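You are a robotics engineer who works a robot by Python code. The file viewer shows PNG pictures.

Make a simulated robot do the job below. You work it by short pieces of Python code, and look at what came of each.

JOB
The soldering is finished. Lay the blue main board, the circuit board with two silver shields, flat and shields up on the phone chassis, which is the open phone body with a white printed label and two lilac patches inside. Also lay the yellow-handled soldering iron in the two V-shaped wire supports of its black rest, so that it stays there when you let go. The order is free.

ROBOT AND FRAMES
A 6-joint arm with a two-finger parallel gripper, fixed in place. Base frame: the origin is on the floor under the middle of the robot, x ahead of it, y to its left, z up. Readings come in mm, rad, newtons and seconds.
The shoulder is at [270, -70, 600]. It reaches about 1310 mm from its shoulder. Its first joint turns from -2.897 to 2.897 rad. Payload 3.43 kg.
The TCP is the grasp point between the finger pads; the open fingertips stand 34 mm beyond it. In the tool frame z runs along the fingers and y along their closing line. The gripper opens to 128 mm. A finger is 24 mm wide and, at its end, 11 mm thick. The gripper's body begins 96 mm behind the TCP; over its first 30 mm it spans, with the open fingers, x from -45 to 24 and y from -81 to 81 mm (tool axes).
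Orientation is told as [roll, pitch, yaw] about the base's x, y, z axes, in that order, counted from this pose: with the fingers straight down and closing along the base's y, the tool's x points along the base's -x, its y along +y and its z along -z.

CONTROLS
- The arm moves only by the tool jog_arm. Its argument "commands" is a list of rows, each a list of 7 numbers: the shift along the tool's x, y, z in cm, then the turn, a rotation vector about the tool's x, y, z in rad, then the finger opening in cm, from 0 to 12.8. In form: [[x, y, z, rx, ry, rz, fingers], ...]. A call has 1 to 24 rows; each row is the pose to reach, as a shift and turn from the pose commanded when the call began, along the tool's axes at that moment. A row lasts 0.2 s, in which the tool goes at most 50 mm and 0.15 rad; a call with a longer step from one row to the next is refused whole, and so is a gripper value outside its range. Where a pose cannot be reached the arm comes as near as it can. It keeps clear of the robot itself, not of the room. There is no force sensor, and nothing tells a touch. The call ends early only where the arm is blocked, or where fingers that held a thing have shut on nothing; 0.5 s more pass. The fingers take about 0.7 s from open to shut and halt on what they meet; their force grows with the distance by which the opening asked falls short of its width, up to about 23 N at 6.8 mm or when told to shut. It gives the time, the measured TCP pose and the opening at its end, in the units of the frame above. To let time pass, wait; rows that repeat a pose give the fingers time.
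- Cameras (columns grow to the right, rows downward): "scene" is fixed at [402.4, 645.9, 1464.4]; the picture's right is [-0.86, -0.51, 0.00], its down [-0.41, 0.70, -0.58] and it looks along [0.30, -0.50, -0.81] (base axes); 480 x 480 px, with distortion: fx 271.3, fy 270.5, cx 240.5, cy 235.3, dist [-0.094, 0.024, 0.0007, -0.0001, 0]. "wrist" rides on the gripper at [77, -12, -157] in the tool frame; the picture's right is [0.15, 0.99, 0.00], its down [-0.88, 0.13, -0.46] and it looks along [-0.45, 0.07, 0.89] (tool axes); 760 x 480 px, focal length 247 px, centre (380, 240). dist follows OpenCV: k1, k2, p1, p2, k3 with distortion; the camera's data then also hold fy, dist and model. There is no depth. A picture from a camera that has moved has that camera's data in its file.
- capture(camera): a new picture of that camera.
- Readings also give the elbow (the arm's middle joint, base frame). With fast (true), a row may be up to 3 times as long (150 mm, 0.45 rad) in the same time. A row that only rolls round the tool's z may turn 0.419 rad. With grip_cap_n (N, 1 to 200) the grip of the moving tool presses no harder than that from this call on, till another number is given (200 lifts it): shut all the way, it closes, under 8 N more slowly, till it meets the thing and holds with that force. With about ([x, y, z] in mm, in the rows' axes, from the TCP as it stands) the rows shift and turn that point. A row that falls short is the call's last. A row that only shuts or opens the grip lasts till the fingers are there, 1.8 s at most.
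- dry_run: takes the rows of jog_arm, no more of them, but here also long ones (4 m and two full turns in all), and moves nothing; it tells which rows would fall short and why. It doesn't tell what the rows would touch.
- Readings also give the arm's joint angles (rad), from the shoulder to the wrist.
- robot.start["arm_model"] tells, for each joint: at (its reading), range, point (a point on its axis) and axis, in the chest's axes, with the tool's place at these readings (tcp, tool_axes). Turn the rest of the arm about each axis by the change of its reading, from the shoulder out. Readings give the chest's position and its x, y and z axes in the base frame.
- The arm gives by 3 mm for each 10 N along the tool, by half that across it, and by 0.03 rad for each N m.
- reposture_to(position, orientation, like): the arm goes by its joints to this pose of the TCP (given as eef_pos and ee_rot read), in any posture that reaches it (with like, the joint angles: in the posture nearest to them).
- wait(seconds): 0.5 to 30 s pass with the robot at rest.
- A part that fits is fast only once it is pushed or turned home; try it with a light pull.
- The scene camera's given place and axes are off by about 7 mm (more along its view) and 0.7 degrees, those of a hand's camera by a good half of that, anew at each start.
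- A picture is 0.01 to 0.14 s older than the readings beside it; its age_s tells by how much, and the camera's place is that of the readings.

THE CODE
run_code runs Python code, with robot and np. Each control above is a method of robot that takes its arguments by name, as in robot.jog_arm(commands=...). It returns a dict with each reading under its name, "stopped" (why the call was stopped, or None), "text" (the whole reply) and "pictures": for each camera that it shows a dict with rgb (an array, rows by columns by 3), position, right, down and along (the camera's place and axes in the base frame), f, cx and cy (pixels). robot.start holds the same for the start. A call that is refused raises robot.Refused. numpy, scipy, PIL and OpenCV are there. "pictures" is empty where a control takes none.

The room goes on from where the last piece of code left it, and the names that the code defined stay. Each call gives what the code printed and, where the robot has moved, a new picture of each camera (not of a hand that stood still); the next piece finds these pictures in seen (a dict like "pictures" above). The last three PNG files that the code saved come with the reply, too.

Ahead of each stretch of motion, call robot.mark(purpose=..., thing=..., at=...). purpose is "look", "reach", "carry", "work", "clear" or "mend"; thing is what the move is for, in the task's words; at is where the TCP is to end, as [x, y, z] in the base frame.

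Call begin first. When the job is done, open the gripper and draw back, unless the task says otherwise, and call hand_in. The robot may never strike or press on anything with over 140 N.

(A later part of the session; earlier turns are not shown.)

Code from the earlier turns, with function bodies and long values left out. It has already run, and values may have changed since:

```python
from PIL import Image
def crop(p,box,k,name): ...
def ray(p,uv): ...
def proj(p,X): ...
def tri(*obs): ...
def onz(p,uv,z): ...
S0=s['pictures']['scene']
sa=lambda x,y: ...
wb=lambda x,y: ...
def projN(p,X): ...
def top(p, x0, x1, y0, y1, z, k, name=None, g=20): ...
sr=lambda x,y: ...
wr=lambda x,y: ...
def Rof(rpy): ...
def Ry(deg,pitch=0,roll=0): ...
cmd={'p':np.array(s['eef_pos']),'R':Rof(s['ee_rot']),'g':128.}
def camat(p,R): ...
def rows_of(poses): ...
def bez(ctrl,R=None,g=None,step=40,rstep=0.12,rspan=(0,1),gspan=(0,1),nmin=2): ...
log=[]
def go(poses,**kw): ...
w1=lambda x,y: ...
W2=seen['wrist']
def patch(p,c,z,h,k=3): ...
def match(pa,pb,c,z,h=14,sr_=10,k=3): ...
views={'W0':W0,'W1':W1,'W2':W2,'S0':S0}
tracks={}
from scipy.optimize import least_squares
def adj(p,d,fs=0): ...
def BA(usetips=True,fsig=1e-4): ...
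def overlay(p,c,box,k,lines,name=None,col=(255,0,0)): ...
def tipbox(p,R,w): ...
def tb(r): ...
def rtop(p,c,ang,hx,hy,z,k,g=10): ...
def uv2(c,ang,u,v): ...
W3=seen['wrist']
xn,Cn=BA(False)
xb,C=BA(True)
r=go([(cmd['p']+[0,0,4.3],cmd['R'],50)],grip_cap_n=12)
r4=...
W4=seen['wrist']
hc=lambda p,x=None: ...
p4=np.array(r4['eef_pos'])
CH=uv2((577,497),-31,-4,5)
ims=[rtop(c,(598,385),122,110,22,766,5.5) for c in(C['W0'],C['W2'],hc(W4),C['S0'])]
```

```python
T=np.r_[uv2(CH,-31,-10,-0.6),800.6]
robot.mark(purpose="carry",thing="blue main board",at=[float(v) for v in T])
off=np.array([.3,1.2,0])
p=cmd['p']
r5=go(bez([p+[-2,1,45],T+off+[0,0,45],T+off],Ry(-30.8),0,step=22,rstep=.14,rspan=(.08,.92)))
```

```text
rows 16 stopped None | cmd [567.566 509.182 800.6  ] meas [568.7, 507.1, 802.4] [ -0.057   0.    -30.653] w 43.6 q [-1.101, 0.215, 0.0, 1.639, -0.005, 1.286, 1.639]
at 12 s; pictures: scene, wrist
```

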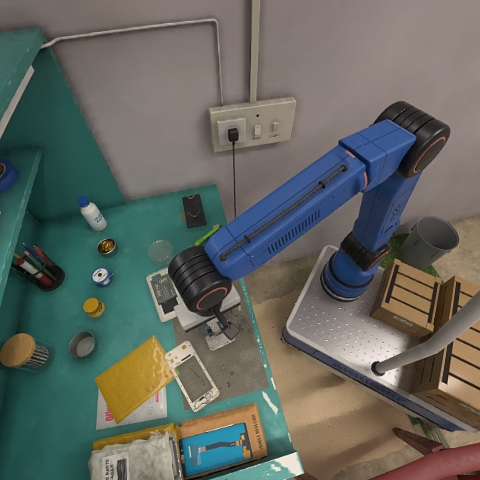

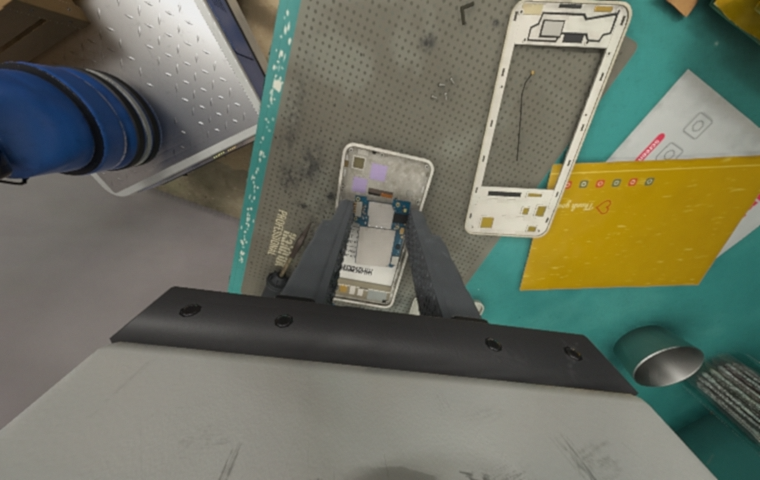

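```python
W5=seen['wrist'];S5=seen['scene'];print(W5['position'],W4['position'])
crop(W5,(300,135,460,315),6,'a.png')
ims=[rtop(c,CH,-31,85,48,z,4) for c,z in((hc(W5),760.5),(C['W2'],760.5),(hc(W5,xn),768.5),(Cn['W2'],768.5))]
Image.fromarray(np.vstack([np.hstack(ims[:2]),np.hstack(ims[2:])])).save('b.png')
f=lambda p:np.array(Image.fromarray(p['rgb']).crop((340,185,425,280)).resize((680,760),Image.BICUBIC))
Image.fromarray(np.hstack([f(W4),f(W5)])).save('c.png')
```

```text
[494.7 536.6 959.5] [418.9 443.8 952.3]
at 12 s; pictures: a.png, b.png, c.png
```

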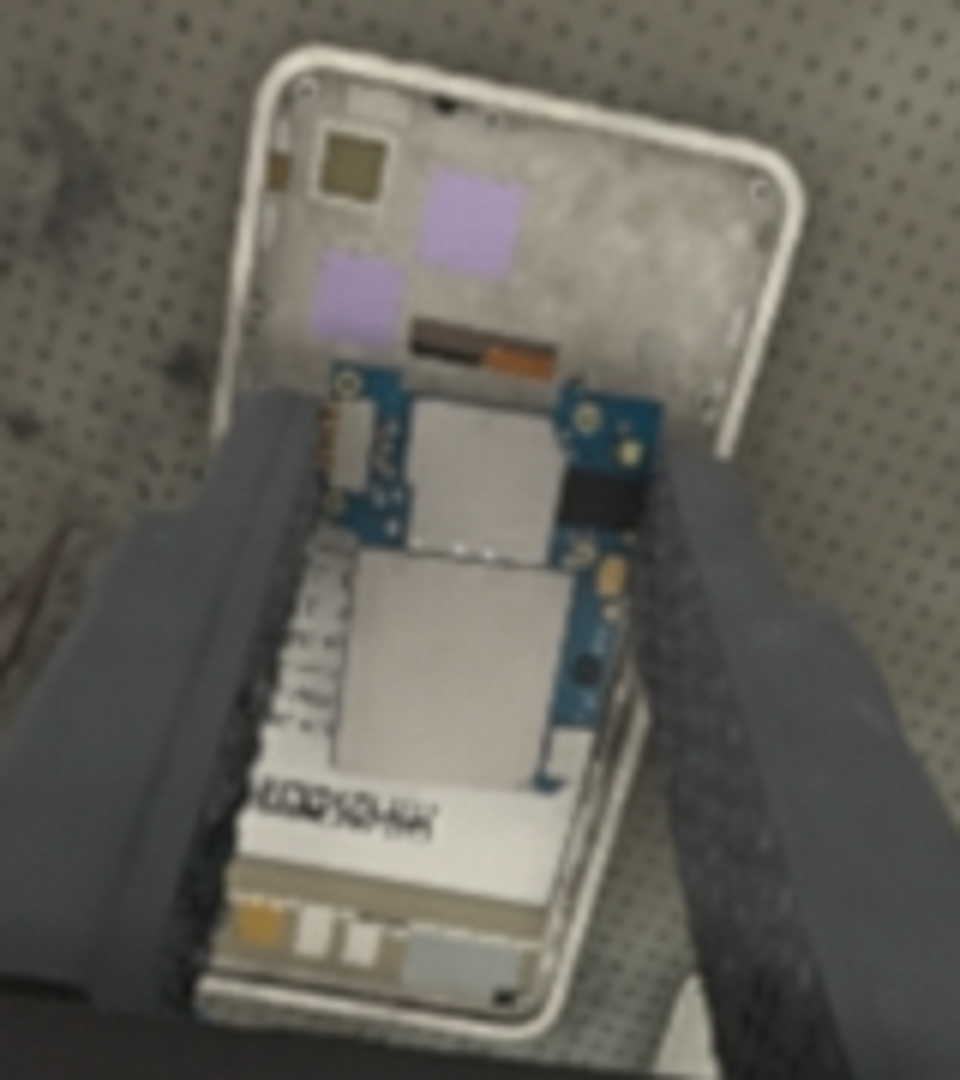

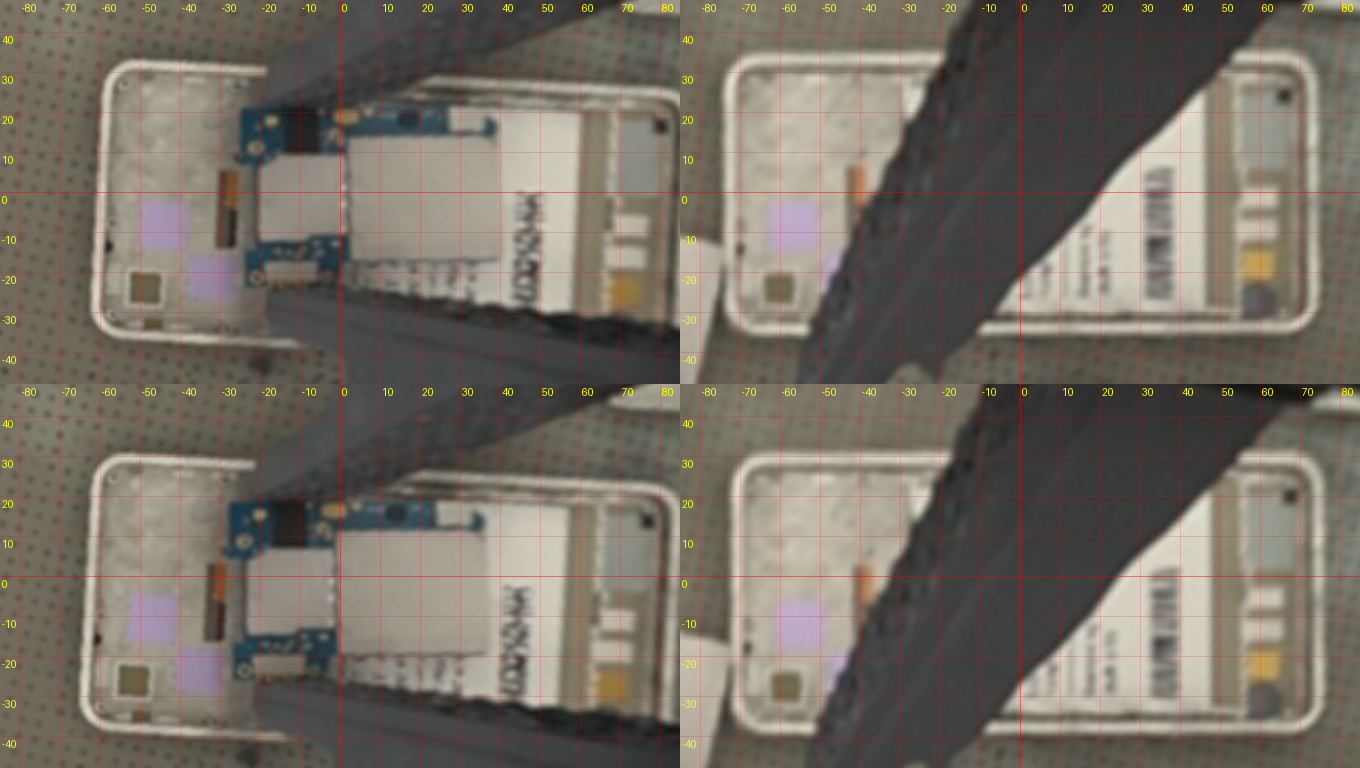

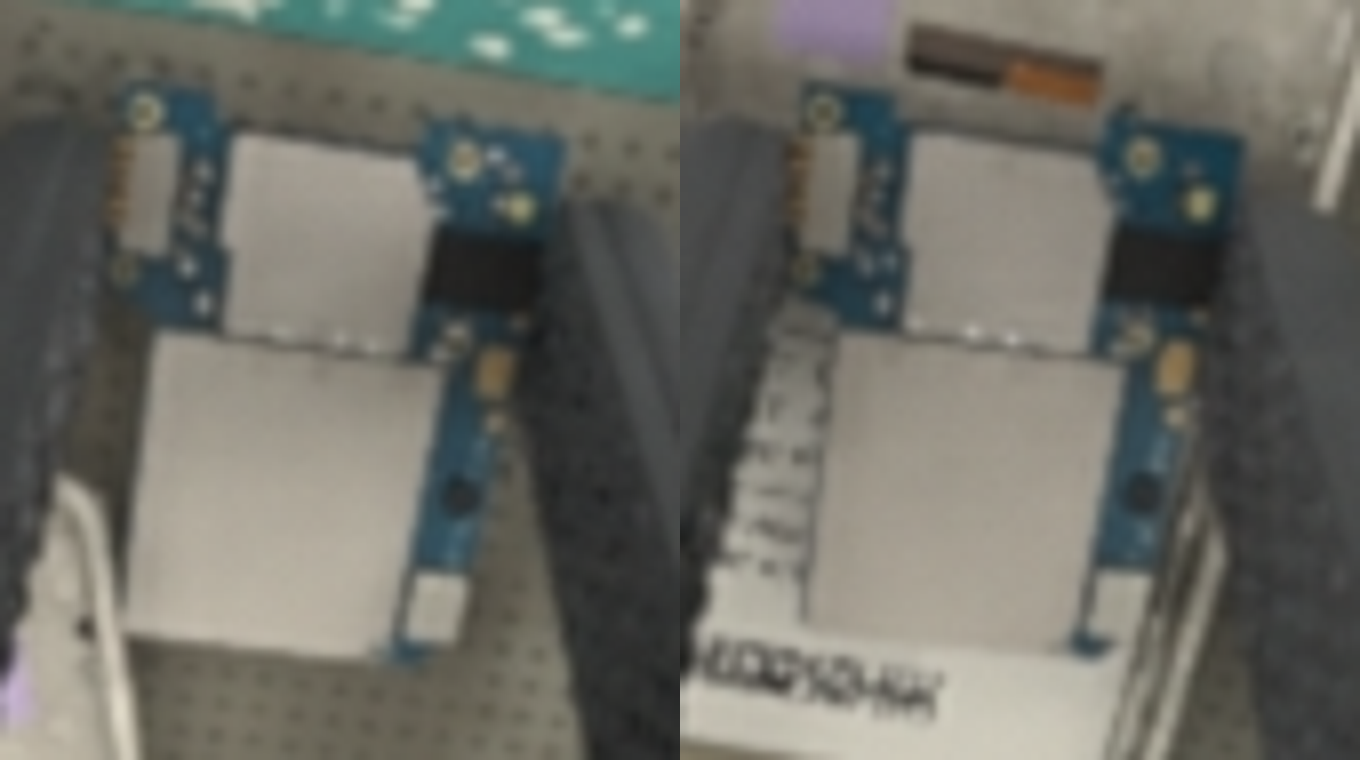

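```python
f=lambda p:np.array(Image.fromarray(p['rgb']).crop((165,290,265,390)).resize((700,700),Image.BICUBIC))
Image.fromarray(np.hstack([f(S0),f(S5)])).save('a.png')
for n,t in tracks.items():
    c=onz(W2,t['W2'],763);q,v,d=match(W2,W5,c,763);print(n,round(v,2),d)
    if v>.88:t['W5']=q
for n,uv in {'spotA':(428,43),'spotB':(466,13),'spotC':(447,86),'spotD':(312,170)}.items():
    c=onz(W5,uv,764);t={'W5':np.array(uv,float)}
    for k in('W3','W2','W1','W0'):
        q,v,d=match(W5,views[k],c,764,h=10);print(n,k,round(v,2),d)
        if v>.85:t[k]=q
    if len(t)>1:tracks[n]=t
views['W5']=W5
xn,Cn=BA(False);xb,C=BA(True)
```

```text
chip1 0.87 [-0.856  2.463]
chip2 0 None
chip3 0 None
chip4 0 None
chip4b 0 None
chips 0.69 [-1.103  2.285]
chips2 0.82 [-1.093  2.333]
text 0.95 [-1.508  1.598]
tape1 0 None
tape2 0 None
tape3 0.68 [ 1.575 -9.22 ]
chip5 0 None
spot 0.88 [-1.462  1.448]
matc 0 None
spotA W3 0.13 [ 3.734 -4.283]
spotA W2 0.36 [ 3.662 -4.342]
spotA W1 0.43 [-1.224 -2.651]
spotA W0 0.96 [1.849 1.34 ]
spotB W3 0 None
spotB W2 0 None
spotB W1 0.28 [ 4.038 -6.969]
spotB W0 0 None
spotC W3 0.69 [ 0.452 -0.962]
spotC W2 0.66 [ 0.894 -1.64 ]
spotC W1 0.41 [ 9.045 -7.453]
spotC W0 0.61 [-0.362  3.756]
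spotD W3 0.67 [ 1.122 -2.335]
spotD W2 0.43 [ 1.348 -2.289]
spotD W1 0.4 [ 2.428 -3.347]
spotD W0 0.95 [2.106 0.938]
cost 5.3 n 168 hand [-0.02   0.357  1.562] [-0.082  0.061 -0.262] scene [-0.654  0.821 -5.833] [-0.263 -0.089  0.112] z 761.7 +- 4.5 f -0.0 mat 1.5
cost 13.8 n 182 hand [ 0.759 -0.793  7.251] [-0.01   0.055 -0.228] scene [-1.094  2.188 -1.904] [-0.438 -0.118  0.196] z 755.9 +- 1.2 f -0.0 mat 1.6
at 12 s; pictures: a.png
```

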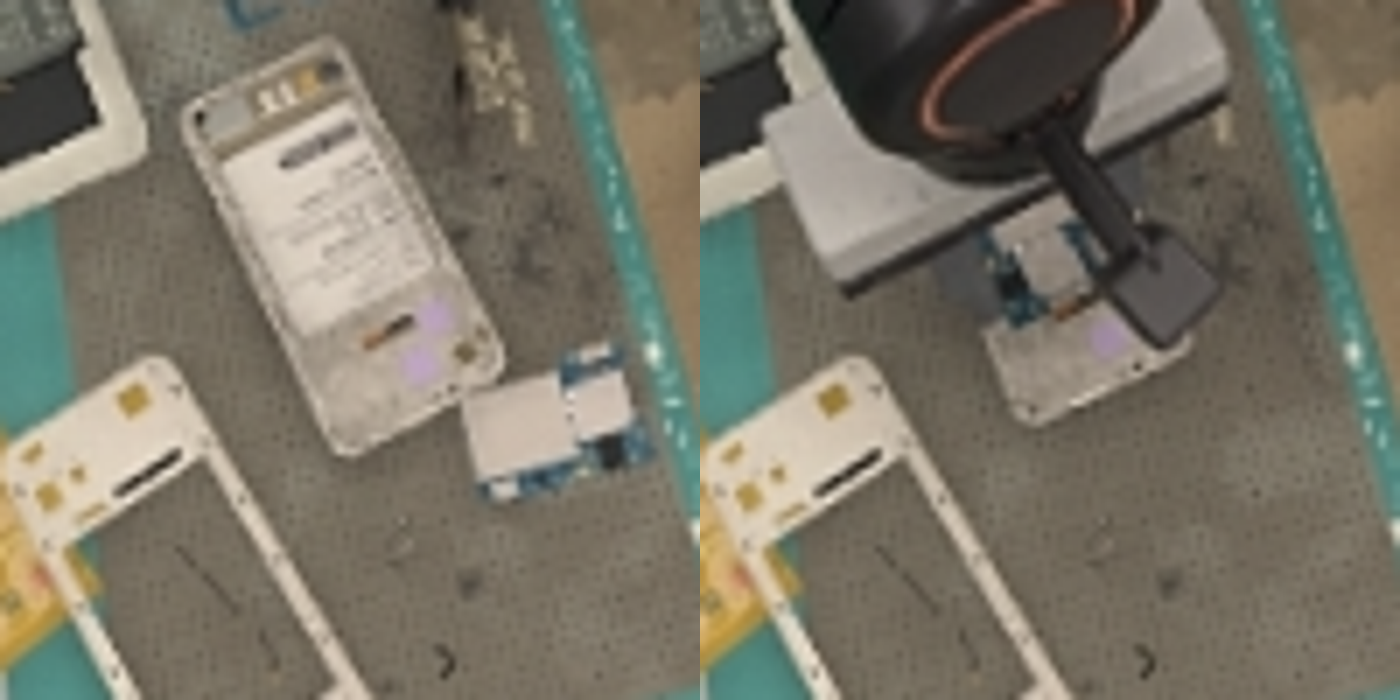

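```python
p=cmd['p']+[0,0,2.0]
robot.mark(purpose="clear",thing="blue main board",at=[float(p[0]),float(p[1]),830])
r=go([(p,cmd['R'],0),(p,cmd['R'],50)])
if r['gripper_width']>47:
    GI=uv2((598,385),122,-22,0.5)
    robot.mark(purpose="reach",thing="yellow-handled soldering iron",at=[*map(float,GI),797])
    r6=go(bez([p+[0,0,70],p+[0,0,70],np.r_[GI,885],np.r_[GI,838]],Ry(-57.5),50,step=32,rspan=(.22,.9)))
```

```text
rows 2 stopped None | cmd [567.566 509.182 802.6  ] meas [567.4, 507.8, 803.9] [ -0.172   0.115 -30.653] w 50.5 q [-1.101, 0.215, 0.0, 1.635, -0.003, 1.292, 1.639]
rows 9 stopped None | cmd [609.234 366.078 838.   ] meas [610.0, 364.6, 838.5] [ -0.172  -0.057 -57.353] w 50.5 q [-0.916, 0.035, 0.0, 1.787, -0.003, 1.318, 1.918]
at 16 s; pictures: scene, wrist
```

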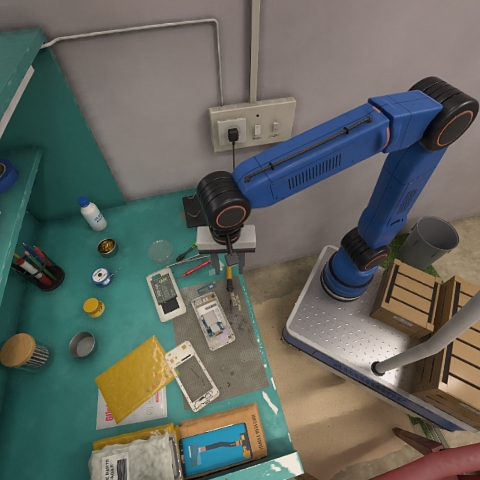

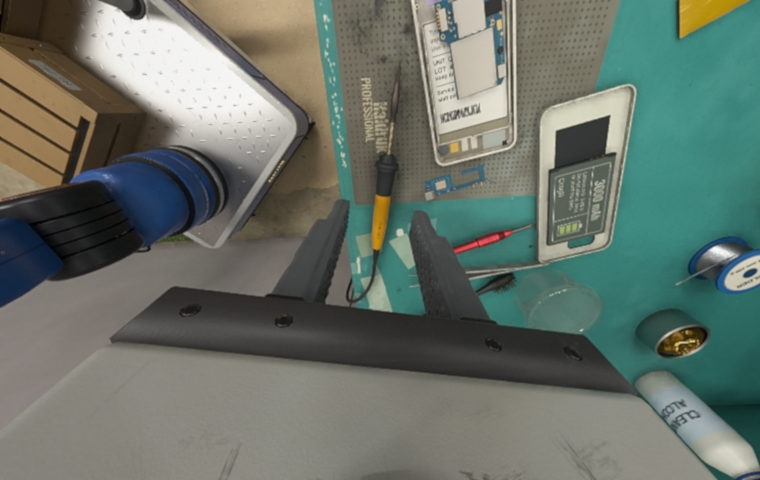

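```python
W6=seen['wrist'];S6=seen['scene']
crop(W6,(370,0,560,200),5,'a.png')
views['W6']=W6
for n,t in tracks.items():
    if 'W2' not in t: continue
    c=onz(W2,t['W2'],763);q,v,d=match(W2,W6,c,763);print(n,round(v,2),d)
    if v>.88:t['W6']=q
xn,Cn=BA(False);xb,C=BA(True)
ims=[rtop(c,(598,385),122,110,22,767,5.5) for c in(C['W0'],C['W2'],C['W6'],C['S0'])]
Image.fromarray(np.vstack(ims)).save('b.png')
SC=lambda p:{**C['S0'],'rgb':p['rgb']}
ims=[rtop(c,uv2(CH,-31,10,-4),-33.5,85,48,762,5) for c in(C['W6'],SC(S6))]
Image.fromarray(np.vstack(ims)).save('c.png')
```

```text
chip1 0 None
chip2 0 None
chip3 0 None
chip4 0 None
chip4b 0 None
chips 0.71 [0.068 4.276]
chips2 0.59 [0.272 4.079]
text 0.95 [-0.877  4.256]
tape1 0.78 [-3.006  3.927]
tape2 0.73 [-1.98  1.61]
tape3 0 None
chip5 0.93 [-0.286  4.731]
spot 0.89 [-0.835  4.075]
matc 0 None
cost 6.6 n 180 hand [0.023 0.506 1.829] [-0.136  0.087 -0.295] scene [-0.763  0.734 -6.001] [-0.291 -0.125  0.091] z 761.5 +- 4.6 f 0.0 mat 1.6
cost 14.8 n 194 hand [ 0.613 -0.873  6.989] [-0.037  0.068 -0.233] scene [-1.106  1.909 -2.097] [-0.445 -0.121  0.19 ] z 755.9 +- 1.2 f -0.0 mat 1.6
at 16 s; pictures: a.png, b.png, c.png
```

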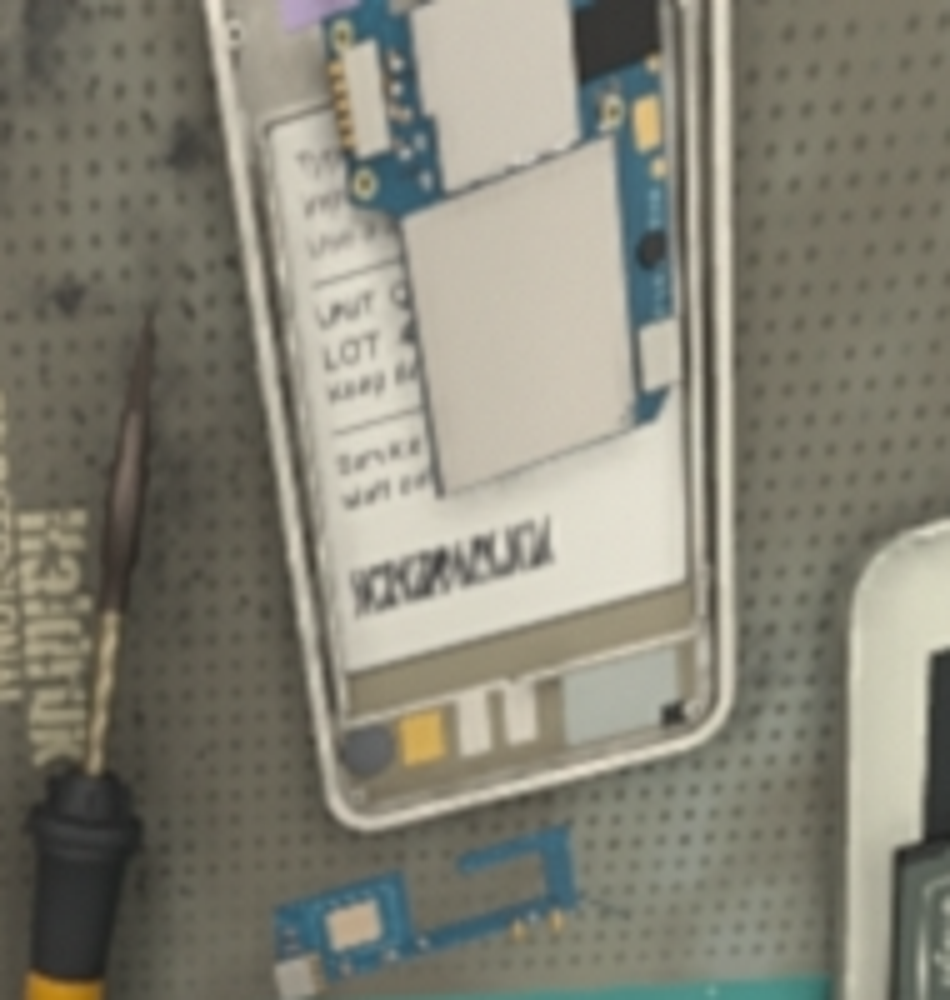

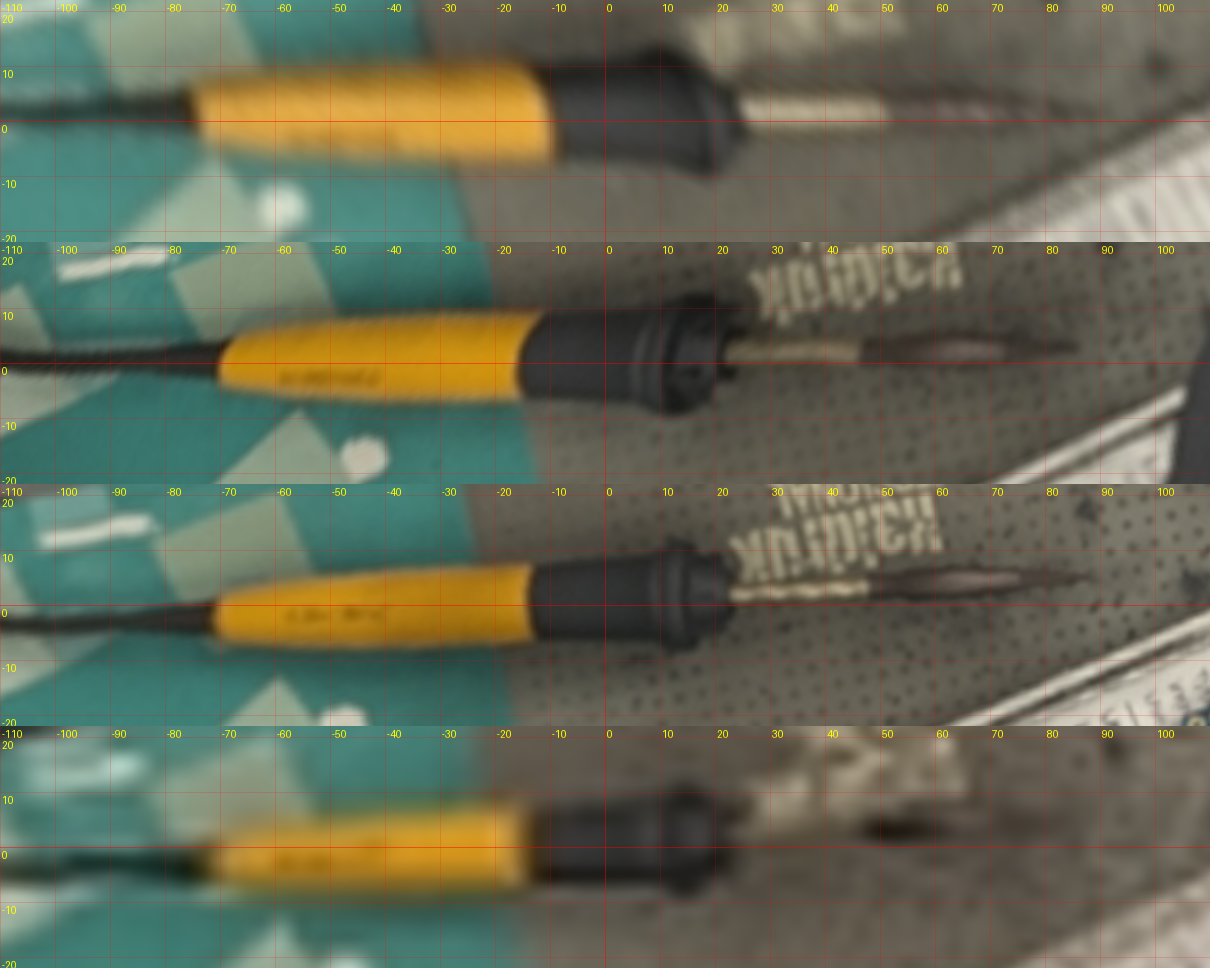

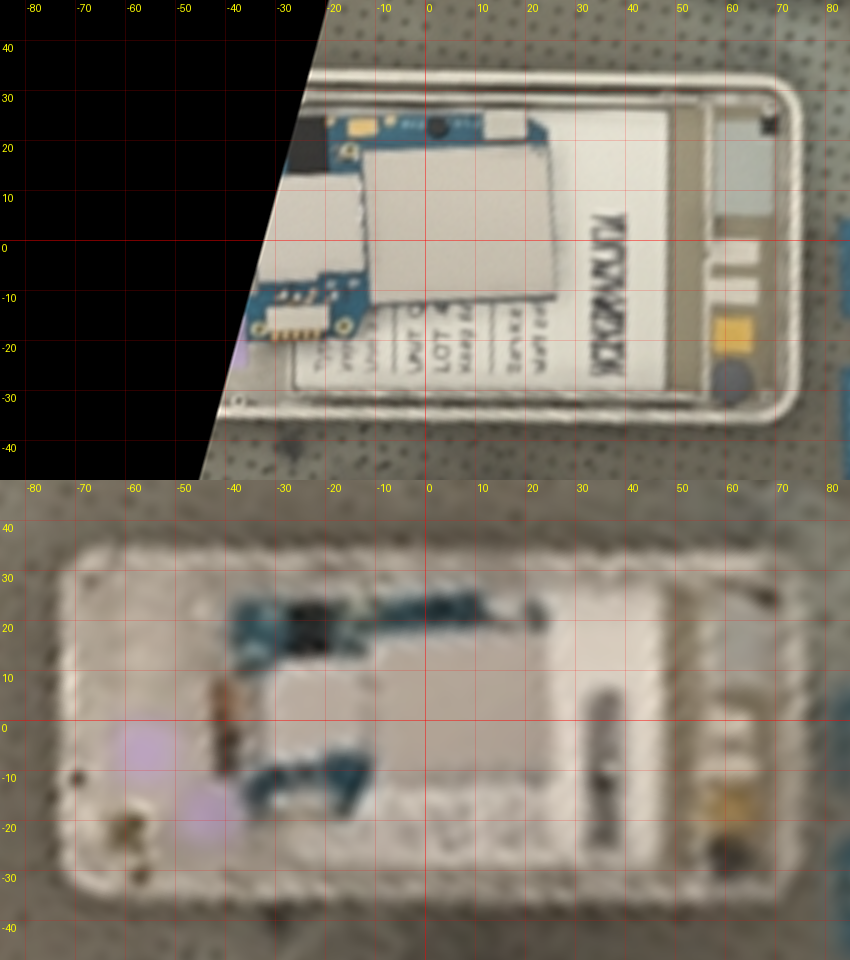

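```python
GI=uv2((598,385),122,-22,-0.2);off=np.array([-.4,1.3,-.5])
robot.mark(purpose="reach",thing="yellow-handled soldering iron",at=[*map(float,GI),797])
ps=bez([np.r_[GI,820]+off,np.r_[GI,797]+off],Ry(-55.4),32,step=16)
r7=go(ps+[(ps[-1][0],ps[-1][1],0)],grip_cap_n=20)
```

```text
rows 5 stopped None | cmd [609.428 367.749 796.5  ] meas [609.0, 366.5, 798.3] [ -0.057  -0.229 -55.462] w 13.7 q [-0.918, 0.052, 0.0, 1.852, -0.003, 1.236, 1.888]
at 18 s; pictures: scene, wrist
```

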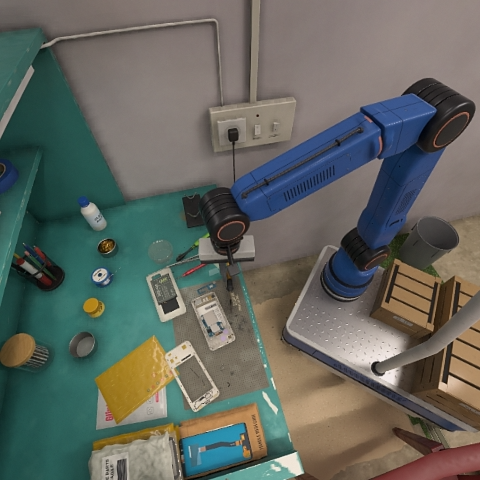

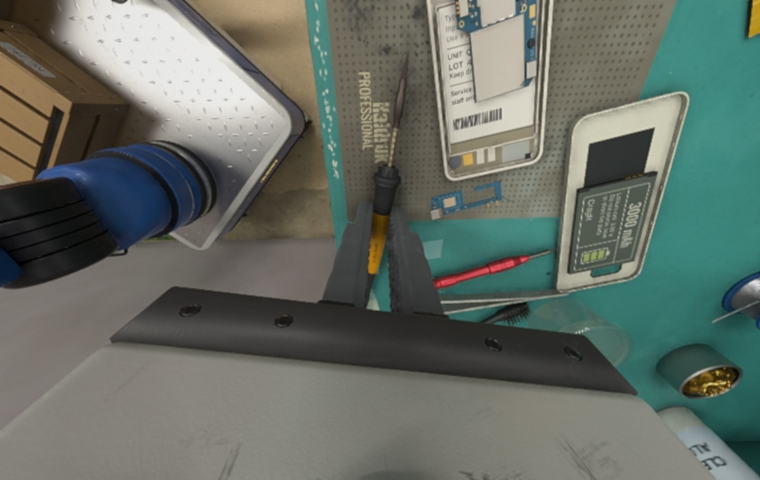

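```python
W7=seen['wrist'];S7=seen['scene']
cs=C['S0']
# cord: plane from scene picture, rays from W1
o,d1=ray(cs,(233.3,146));_,d2=ray(cs,(235.3,235));n=np.cross(d1,d2)
for uv in [(2,139.5),(60,137),(120,134.5),(190,134),(240,143)]:
    o2,d=ray(C['W1'],uv);print('cord',o2+d*((o-o2)@n)/(d@n))
print('bench end',onz(cs,sr(513,40),756),onz(cs,sr(0,135),756),onz(C['W1'],(15,184),756),onz(C['W1'],(100,338),756))
def onwall(uv,k):
    o,d=ray(cs,uv);nn=np.array([1,-1,0]);return o+d*(k-o@nn)/(d@nn)
for k in (790,760,720): print(k,[onwall(uv,k).round() for uv in[(209,108),(214,152),(233,134),(296,98)]])
V={}
for n_,a,b in [('nearV',(293,366),(785,388)),('nNE',(223,327),(718,546)),('nSW',(358,302),(628,356)),('farV',(258,188),(279,358)),('fNE',(197,148),(190,528)),('fSW',(313,128),(72,325))]:
    V[n_]=tri((cs,sr(*a)),(C['W1'],w1(*b)))[0];print(n_,V[n_])
for p in ([770,235,890],[800,220,885],[830,215,875],[853,213,860]):
    c=camat(p,Ry(-46,-8));print(p,[proj(c,V[k]).round() for k in V])
print(Ry(-45,-9))
crop(W7,(320,40,460,320),4,'a.png')
```

```text
cord [776.618  62.315 782.441]
cord [775.123  65.257 732.243]
cord [772.751  69.857 658.59 ]
cord [762.255  87.898 536.142]
cord [725.976 146.073 480.642]
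bench end [857.045  62.752 756.   ] [992.331 196.909 756.   ] [855.746  67.825 756.   ] [1054.319  258.048  756.   ]
790 [array([ 853.,   63., 1057.]), array([852.,  62., 901.]), array([805.,  15., 958.]), array([ 665., -125., 1052.])]
760 [array([ 840.,   80., 1068.]), array([839.,  79., 917.]), array([794.,  34., 973.]), array([ 657., -103., 1064.])]
720 [array([ 823.,  103., 1084.]), array([821., 101., 939.]), array([778.,  58., 992.]), array([ 647.,  -73., 1080.])]
nearV [823.6   241.471 774.194]
nNE [839.596 253.173 794.245]
nSW [803.487 227.049 801.575]
farV [879.676 184.598 777.916]
fNE [890.908 198.099 802.337]
fSW [862.402 170.59  802.563]
[770, 235, 890] [array([415., 209.]), array([433., 222.]), array([396., 215.]), array([403., 262.]), array([417., 275.]), array([387., 271.])]
[800, 220, 885] [array([412., 184.]), array([432., 197.]), array([391., 188.]), array([399., 245.]), array([415., 257.]), array([382., 253.])]
[830, 215, 875] [array([400., 162.]), array([421., 175.]), array([375., 164.]), array([388., 231.]), array([404., 244.]), array([368., 239.])]
[853, 213, 860] [array([388., 146.]), array([411., 159.]), array([359., 146.]), array([377., 223.]), array([394., 237.]), array([354., 232.])]
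[[-0.698  0.707  0.111]
 [ 0.698  0.707 -0.111]
 [-0.156 -0.    -0.988]]
at 18 s; pictures: a.png
```

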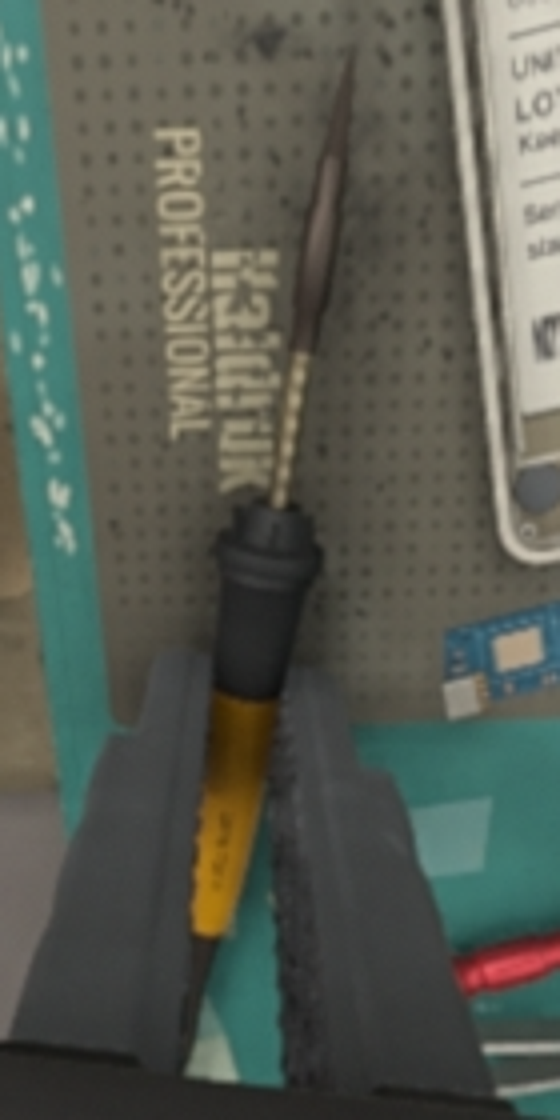

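```python
RF=Ry(-45.4,-8.5)
F=np.array([855.7,208.9,815.5])
robot.mark(purpose="carry",thing="yellow-handled soldering iron",at=[float(v) for v in F])
p=cmd['p']
ps=bez([p+[0,0,90],p+[0,0,140],[680,230,920],[835,200,915],F+off+[0,0,45]],RF,0,step=34,rspan=(.25,.9))
print(np.array([q[0] for q in ps]).round())
r8=go(ps)
```

```text
[[609. 368. 808.]
 [610. 367. 825.]
 [611. 365. 846.]
 [615. 359. 870.]
 [626. 345. 892.]
 [643. 324. 905.]
 [665. 302. 912.]
 [690. 280. 914.]
 [716. 261. 914.]
 [743. 244. 911.]
 [770. 230. 906.]
 [796. 220. 899.]
 [818. 213. 891.]
 [837. 209. 881.]
 [850. 209. 870.]
 [855. 210. 860.]]
rows 16 stopped stopped in row 8: the held thing left the tool; the commanded pose is now the measured one | cmd [855.3 210.2 860. ] meas [666.4, 298.1, 911.3] [  0.057  -2.235 -52.54 ] w 0.0 q [-0.773, 0.005, 0.0, 1.67, -0.042, 1.466, 1.696]
at 20 s; pictures: scene, wrist
```

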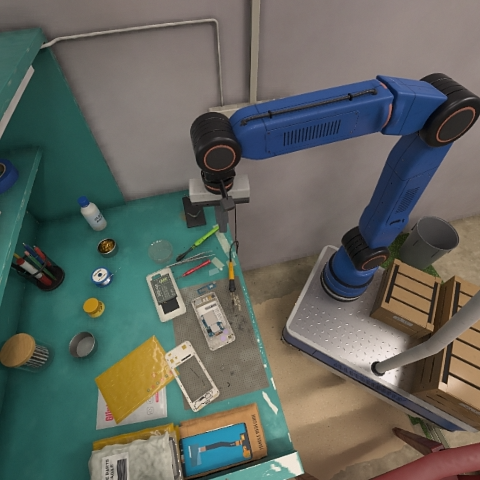

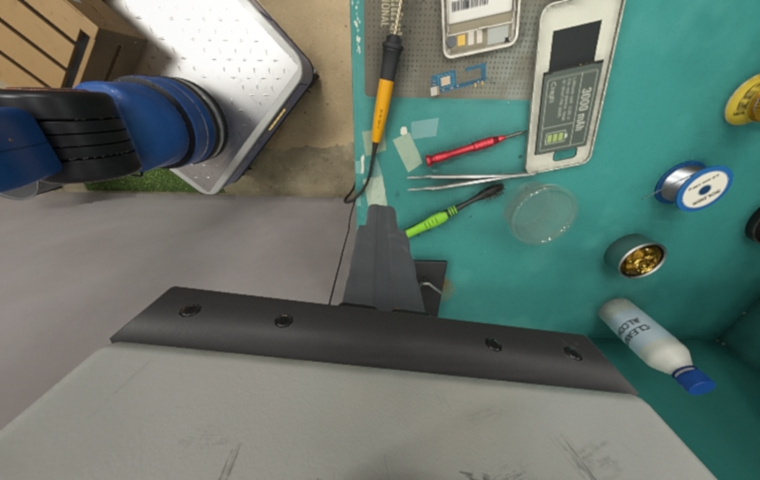

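```python
W8=seen['wrist'];S8=seen['scene'];print(r8['text'])
cmd.update(p=np.array(r8['eef_pos']),R=Rof(r8['ee_rot']),g=0.)
# dense alignment of bench-plane views to get true relative heights
def align(pa,pb,z,cs_,h=12):
    P=[];D=[]
    for c in cs_:
        ua,ub=proj(pa,[*c,z]),proj(pb,[*c,z])
        if min(ua.min(),ub.min())<18: continue
        q,v,d=match(pa,pb,c,z,h=h,sr_=5)
        if v>.93:P.append(c);D.append(d)
    P=np.array(P,float);D=np.array(D);Q=P-pb['position'][:2]
    A_=np.zeros((2*len(P),4));A_[0::2,0]=1;A_[1::2,1]=1;A_[0::2,2]=Q[:,0];A_[1::2,2]=Q[:,1];A_[0::2,3]=-Q[:,1];A_[1::2,3]=Q[:,0]
    x=least_squares(lambda x:A_@x-D.ravel(),np.zeros(4),loss='soft_l1',f_scale=.2).x
    return len(P),x[:2],'true z - given z',round(-x[2]*(pb['position'][2]-z),2)
pts=[onz(C['W2'],t['W2'],756)[:2] for t in tracks.values() if 'W2' in t]
print(align(hc(W3),hc(W4),756,pts),align(hc(W2),hc(W3),756,pts))
ims=[rtop(c,(598,385),122,110,22,766,5.5) for c in(C['W6'],hc(W7),hc(W8),SC(S6),SC(S8))]
Image.fromarray(np.vstack(ims)).save('a.png')
f=lambda p:np.array(Image.fromarray(p['rgb']).crop((340,160,420,260)).resize((640,800),Image.BICUBIC))
Image.fromarray(np.hstack([f(W7),f(W8)])).save('b.png')
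crop(W8,(390,240,470,330),9,'c.png')
```

```text
clock: 19.6
eef_pos: [666.4, 298.1, 911.3]
ee_rot: [0.001, -0.039, -0.917]
gripper_width: 0.0
joint angles: [-0.773, 0.005, 0.0, 1.67, -0.042, 1.466, 1.696]
elbow: [302.8, -34.8, 1171.8]
joints allow a turn about the tool's z of: [1.222, -4.712]
chest position: [273.5, 0.6, 597.7]
chest axes: [[1.0, 0.0004, -0.0048], [-0.0004, 1.0, -0.0003], [0.0048, 0.0003, 1.0]]
stopped in row 8: the held thing left the tool; the commanded pose is now the measured one
(13, array([0.499, 0.479]), 'true z - given z', np.float64(1.41)) (11, array([-0.518,  0.129]), 'true z - given z', np.float64(-0.31))
at 20 s; pictures: a.png, b.png, c.png
```

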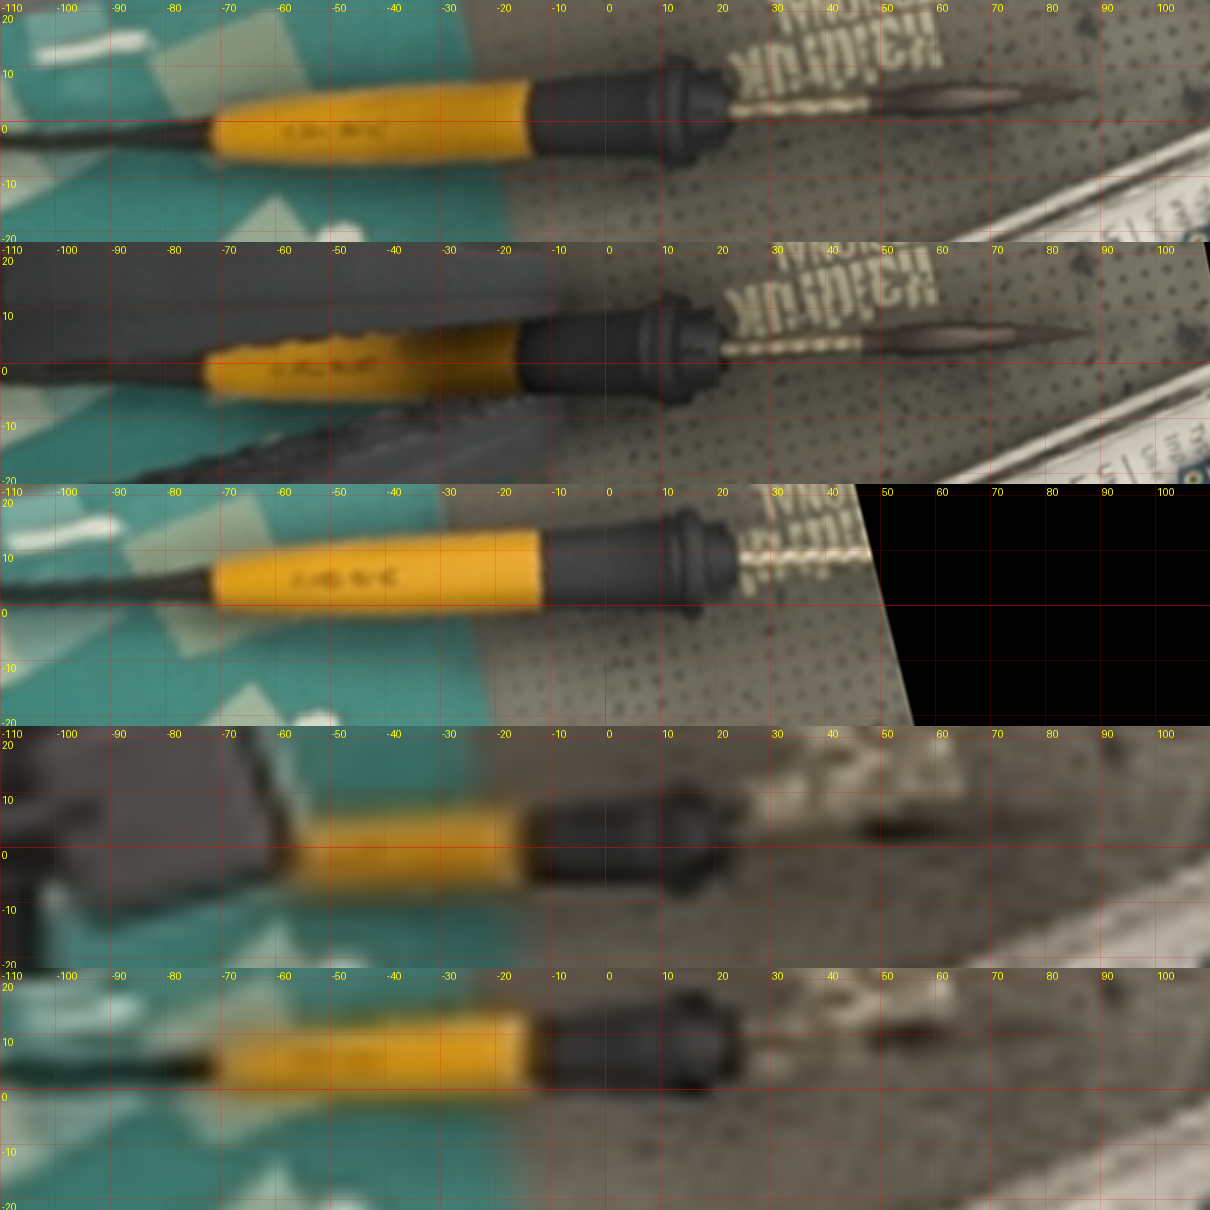

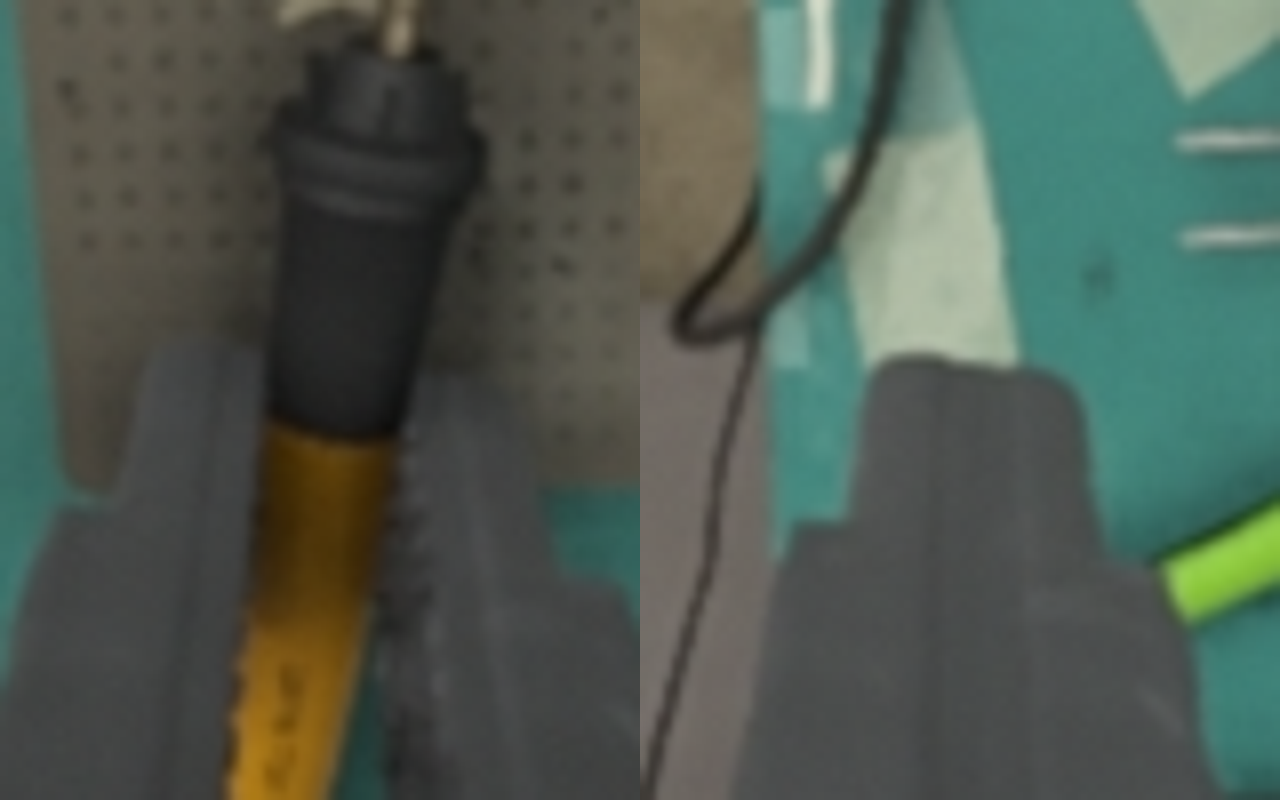

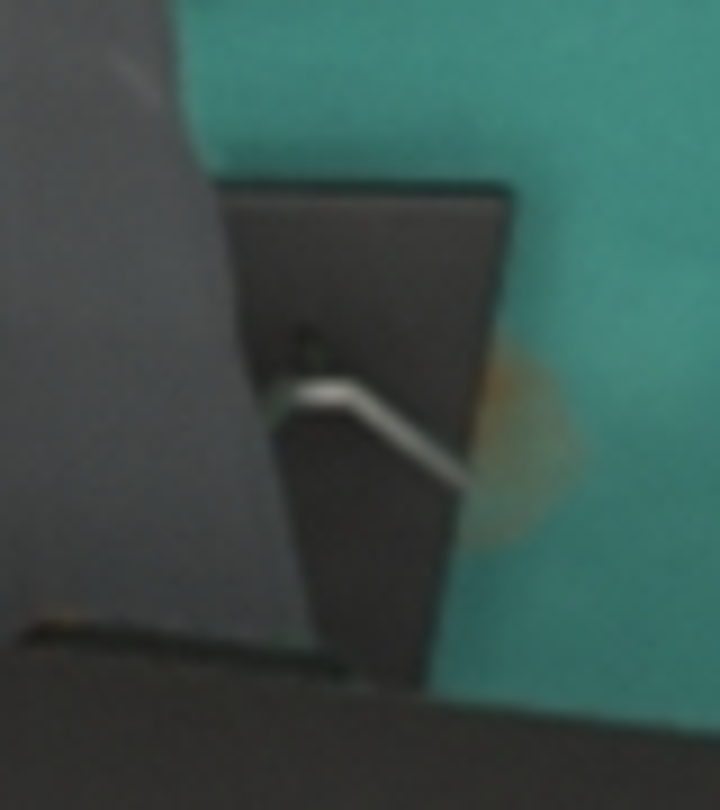

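```python
print([l[1]['clock'] for l in log])
GI=uv2((598,385),122,-23,6.1)
robot.mark(purpose="mend",thing="yellow-handled soldering iron",at=[*map(float,GI),795])
r9=go(bez([np.r_[GI,890],np.r_[GI,860],np.r_[GI,794.8]],Ry(-55),34,step=28,rspan=(0,.7),gspan=(0,.3)),grip_cap_n=200)
```

```text
[3.3, 5.5, 6.6, 7.3, 8.1, 11.7, 12.7, 15.7, 17.8, 19.6]
rows 8 stopped None | cmd [605.015 362.262 794.8  ] meas [604.4, 363.0, 796.2] [  0.229  -0.229 -54.889] w 33.9 q [-0.922, 0.042, 0.0, 1.869, -0.007, 1.225, 1.883]
at 22 s; pictures: scene, wrist
```

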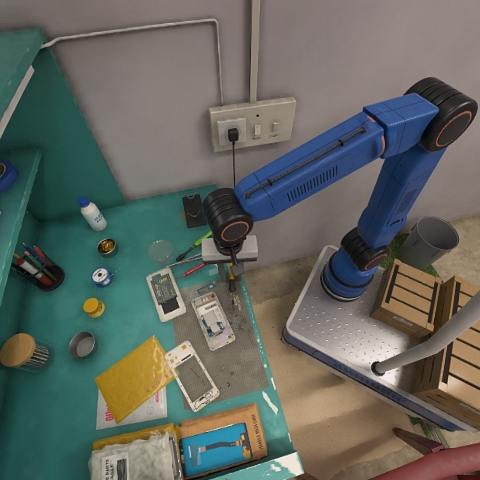

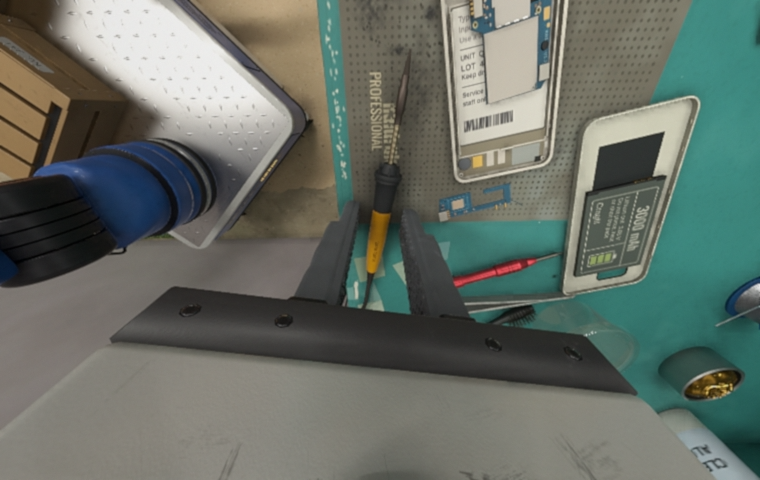

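```python
W9=seen['wrist']
r10=go([(cmd['p'],cmd['R'],0)])
W10=robot.capture(camera='wrist')['pictures']['wrist']
robot.mark(purpose="carry",thing="yellow-handled soldering iron",at=[float(v) for v in F])
r11=go(bez([cmd['p']+[0,0,28]],None,0,step=8))
W11=robot.capture(camera='wrist')['pictures']['wrist']
f=lambda p:np.array(Image.fromarray(p['rgb']).crop((335,20,445,320)).resize((385,1050),Image.BICUBIC))
Image.fromarray(np.hstack([f(W9),f(W10),f(W11)])).save('a.png')
```

```text
rows 1 stopped None | cmd [605.015 362.262 794.8  ] meas [604.3, 362.5, 796.7] [ -0.057   0.057 -54.832] w 13.3 q [-0.92, 0.042, 0.0, 1.868, -0.003, 1.23, 1.878]
rows 5 stopped None | cmd [605.015 362.262 822.8  ] meas [604.3, 362.4, 823.7] [  0.115  -0.115 -54.889] w 13.3 q [-0.92, 0.031, 0.0, 1.822, -0.005, 1.283, 1.88]
at 24 s; pictures: scene, wrist, a.png
```

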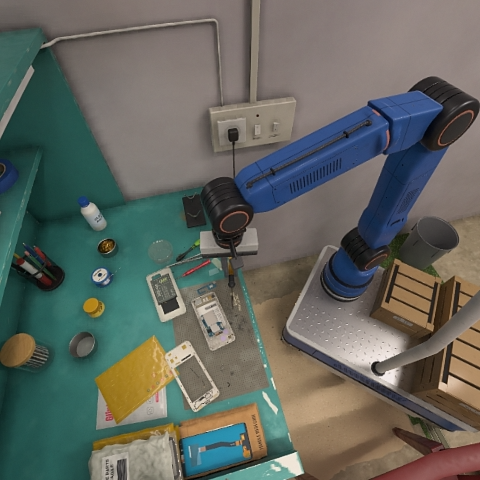

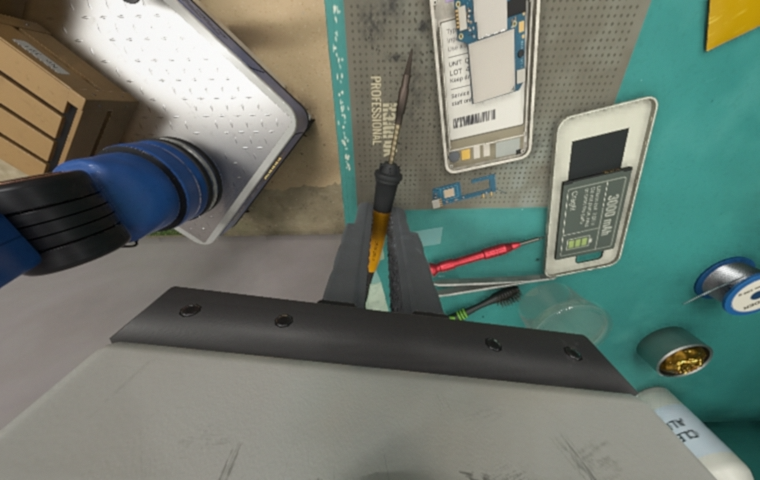

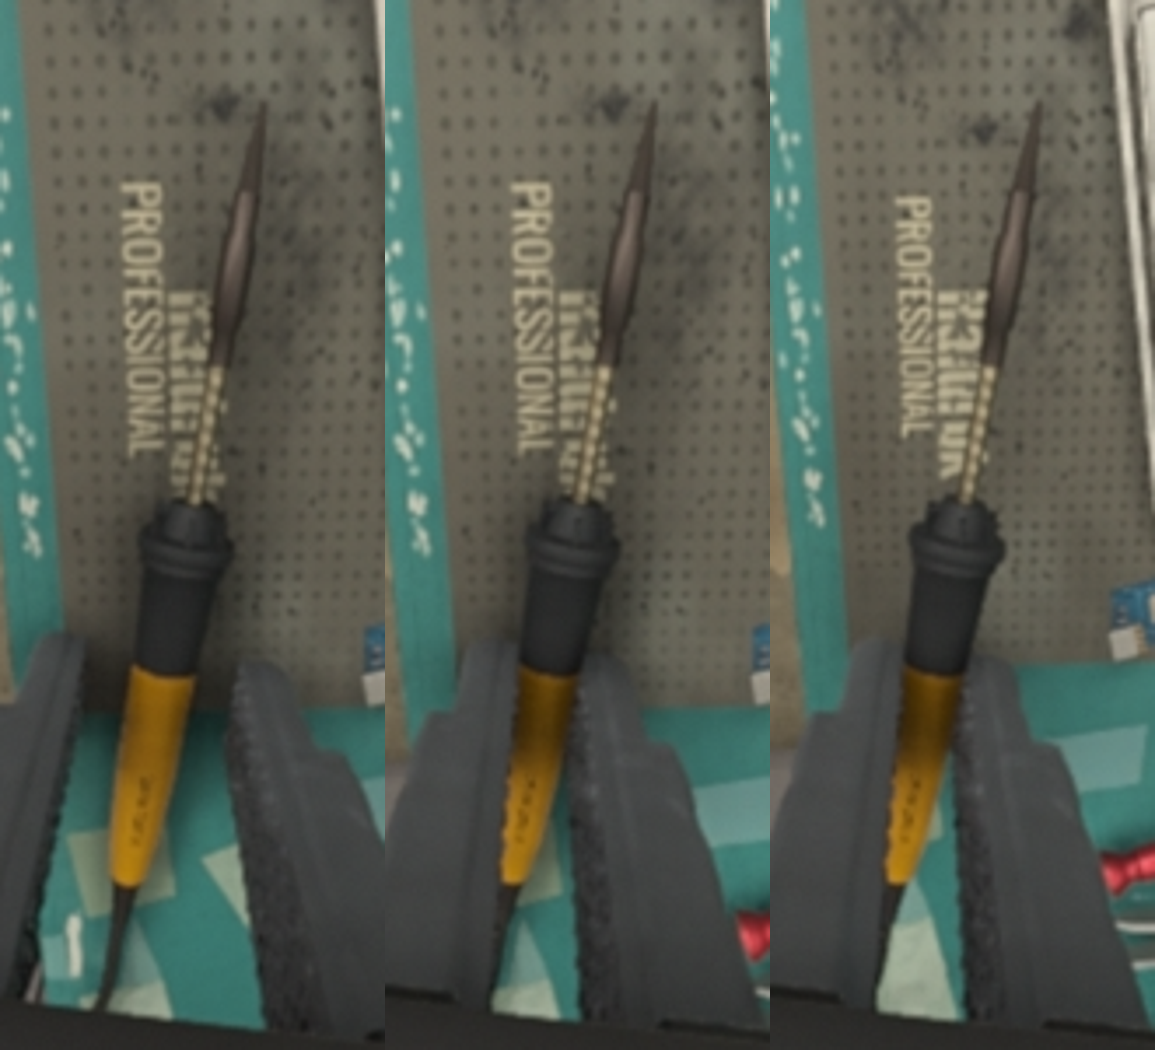

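```python
F=np.array([857.4,207.3,813.5]);off=np.array([.6,-.2,-.8])
robot.mark(purpose="carry",thing="yellow-handled soldering iron",at=[float(v) for v in F])
p=cmd['p']
ps=bez([p+[3,-3,70],[690,235,885],[835,200,890],F+off+[0,0,40]],RF,0,step=23,rspan=(.15,.9))
print(np.array([q[0] for q in ps]).round()[::2])
r12=go(ps)
```

```text
[[606. 361. 830.]
 [613. 352. 850.]
 [631. 331. 866.]
 [658. 304. 876.]
 [692. 277. 881.]
 [728. 252. 883.]
 [766. 232. 881.]
 [802. 217. 877.]
 [833. 209. 869.]
 [853. 206. 858.]]
rows 20 stopped None | cmd [858.  207.1 852.7] meas [858.5, 206.2, 854.2] [  0.172  -8.537 -45.436] w 13.3 q [-0.497, 0.18, 0.0, 1.583, -0.148, 1.333, 1.323]
at 29 s; pictures: scene, wrist
```

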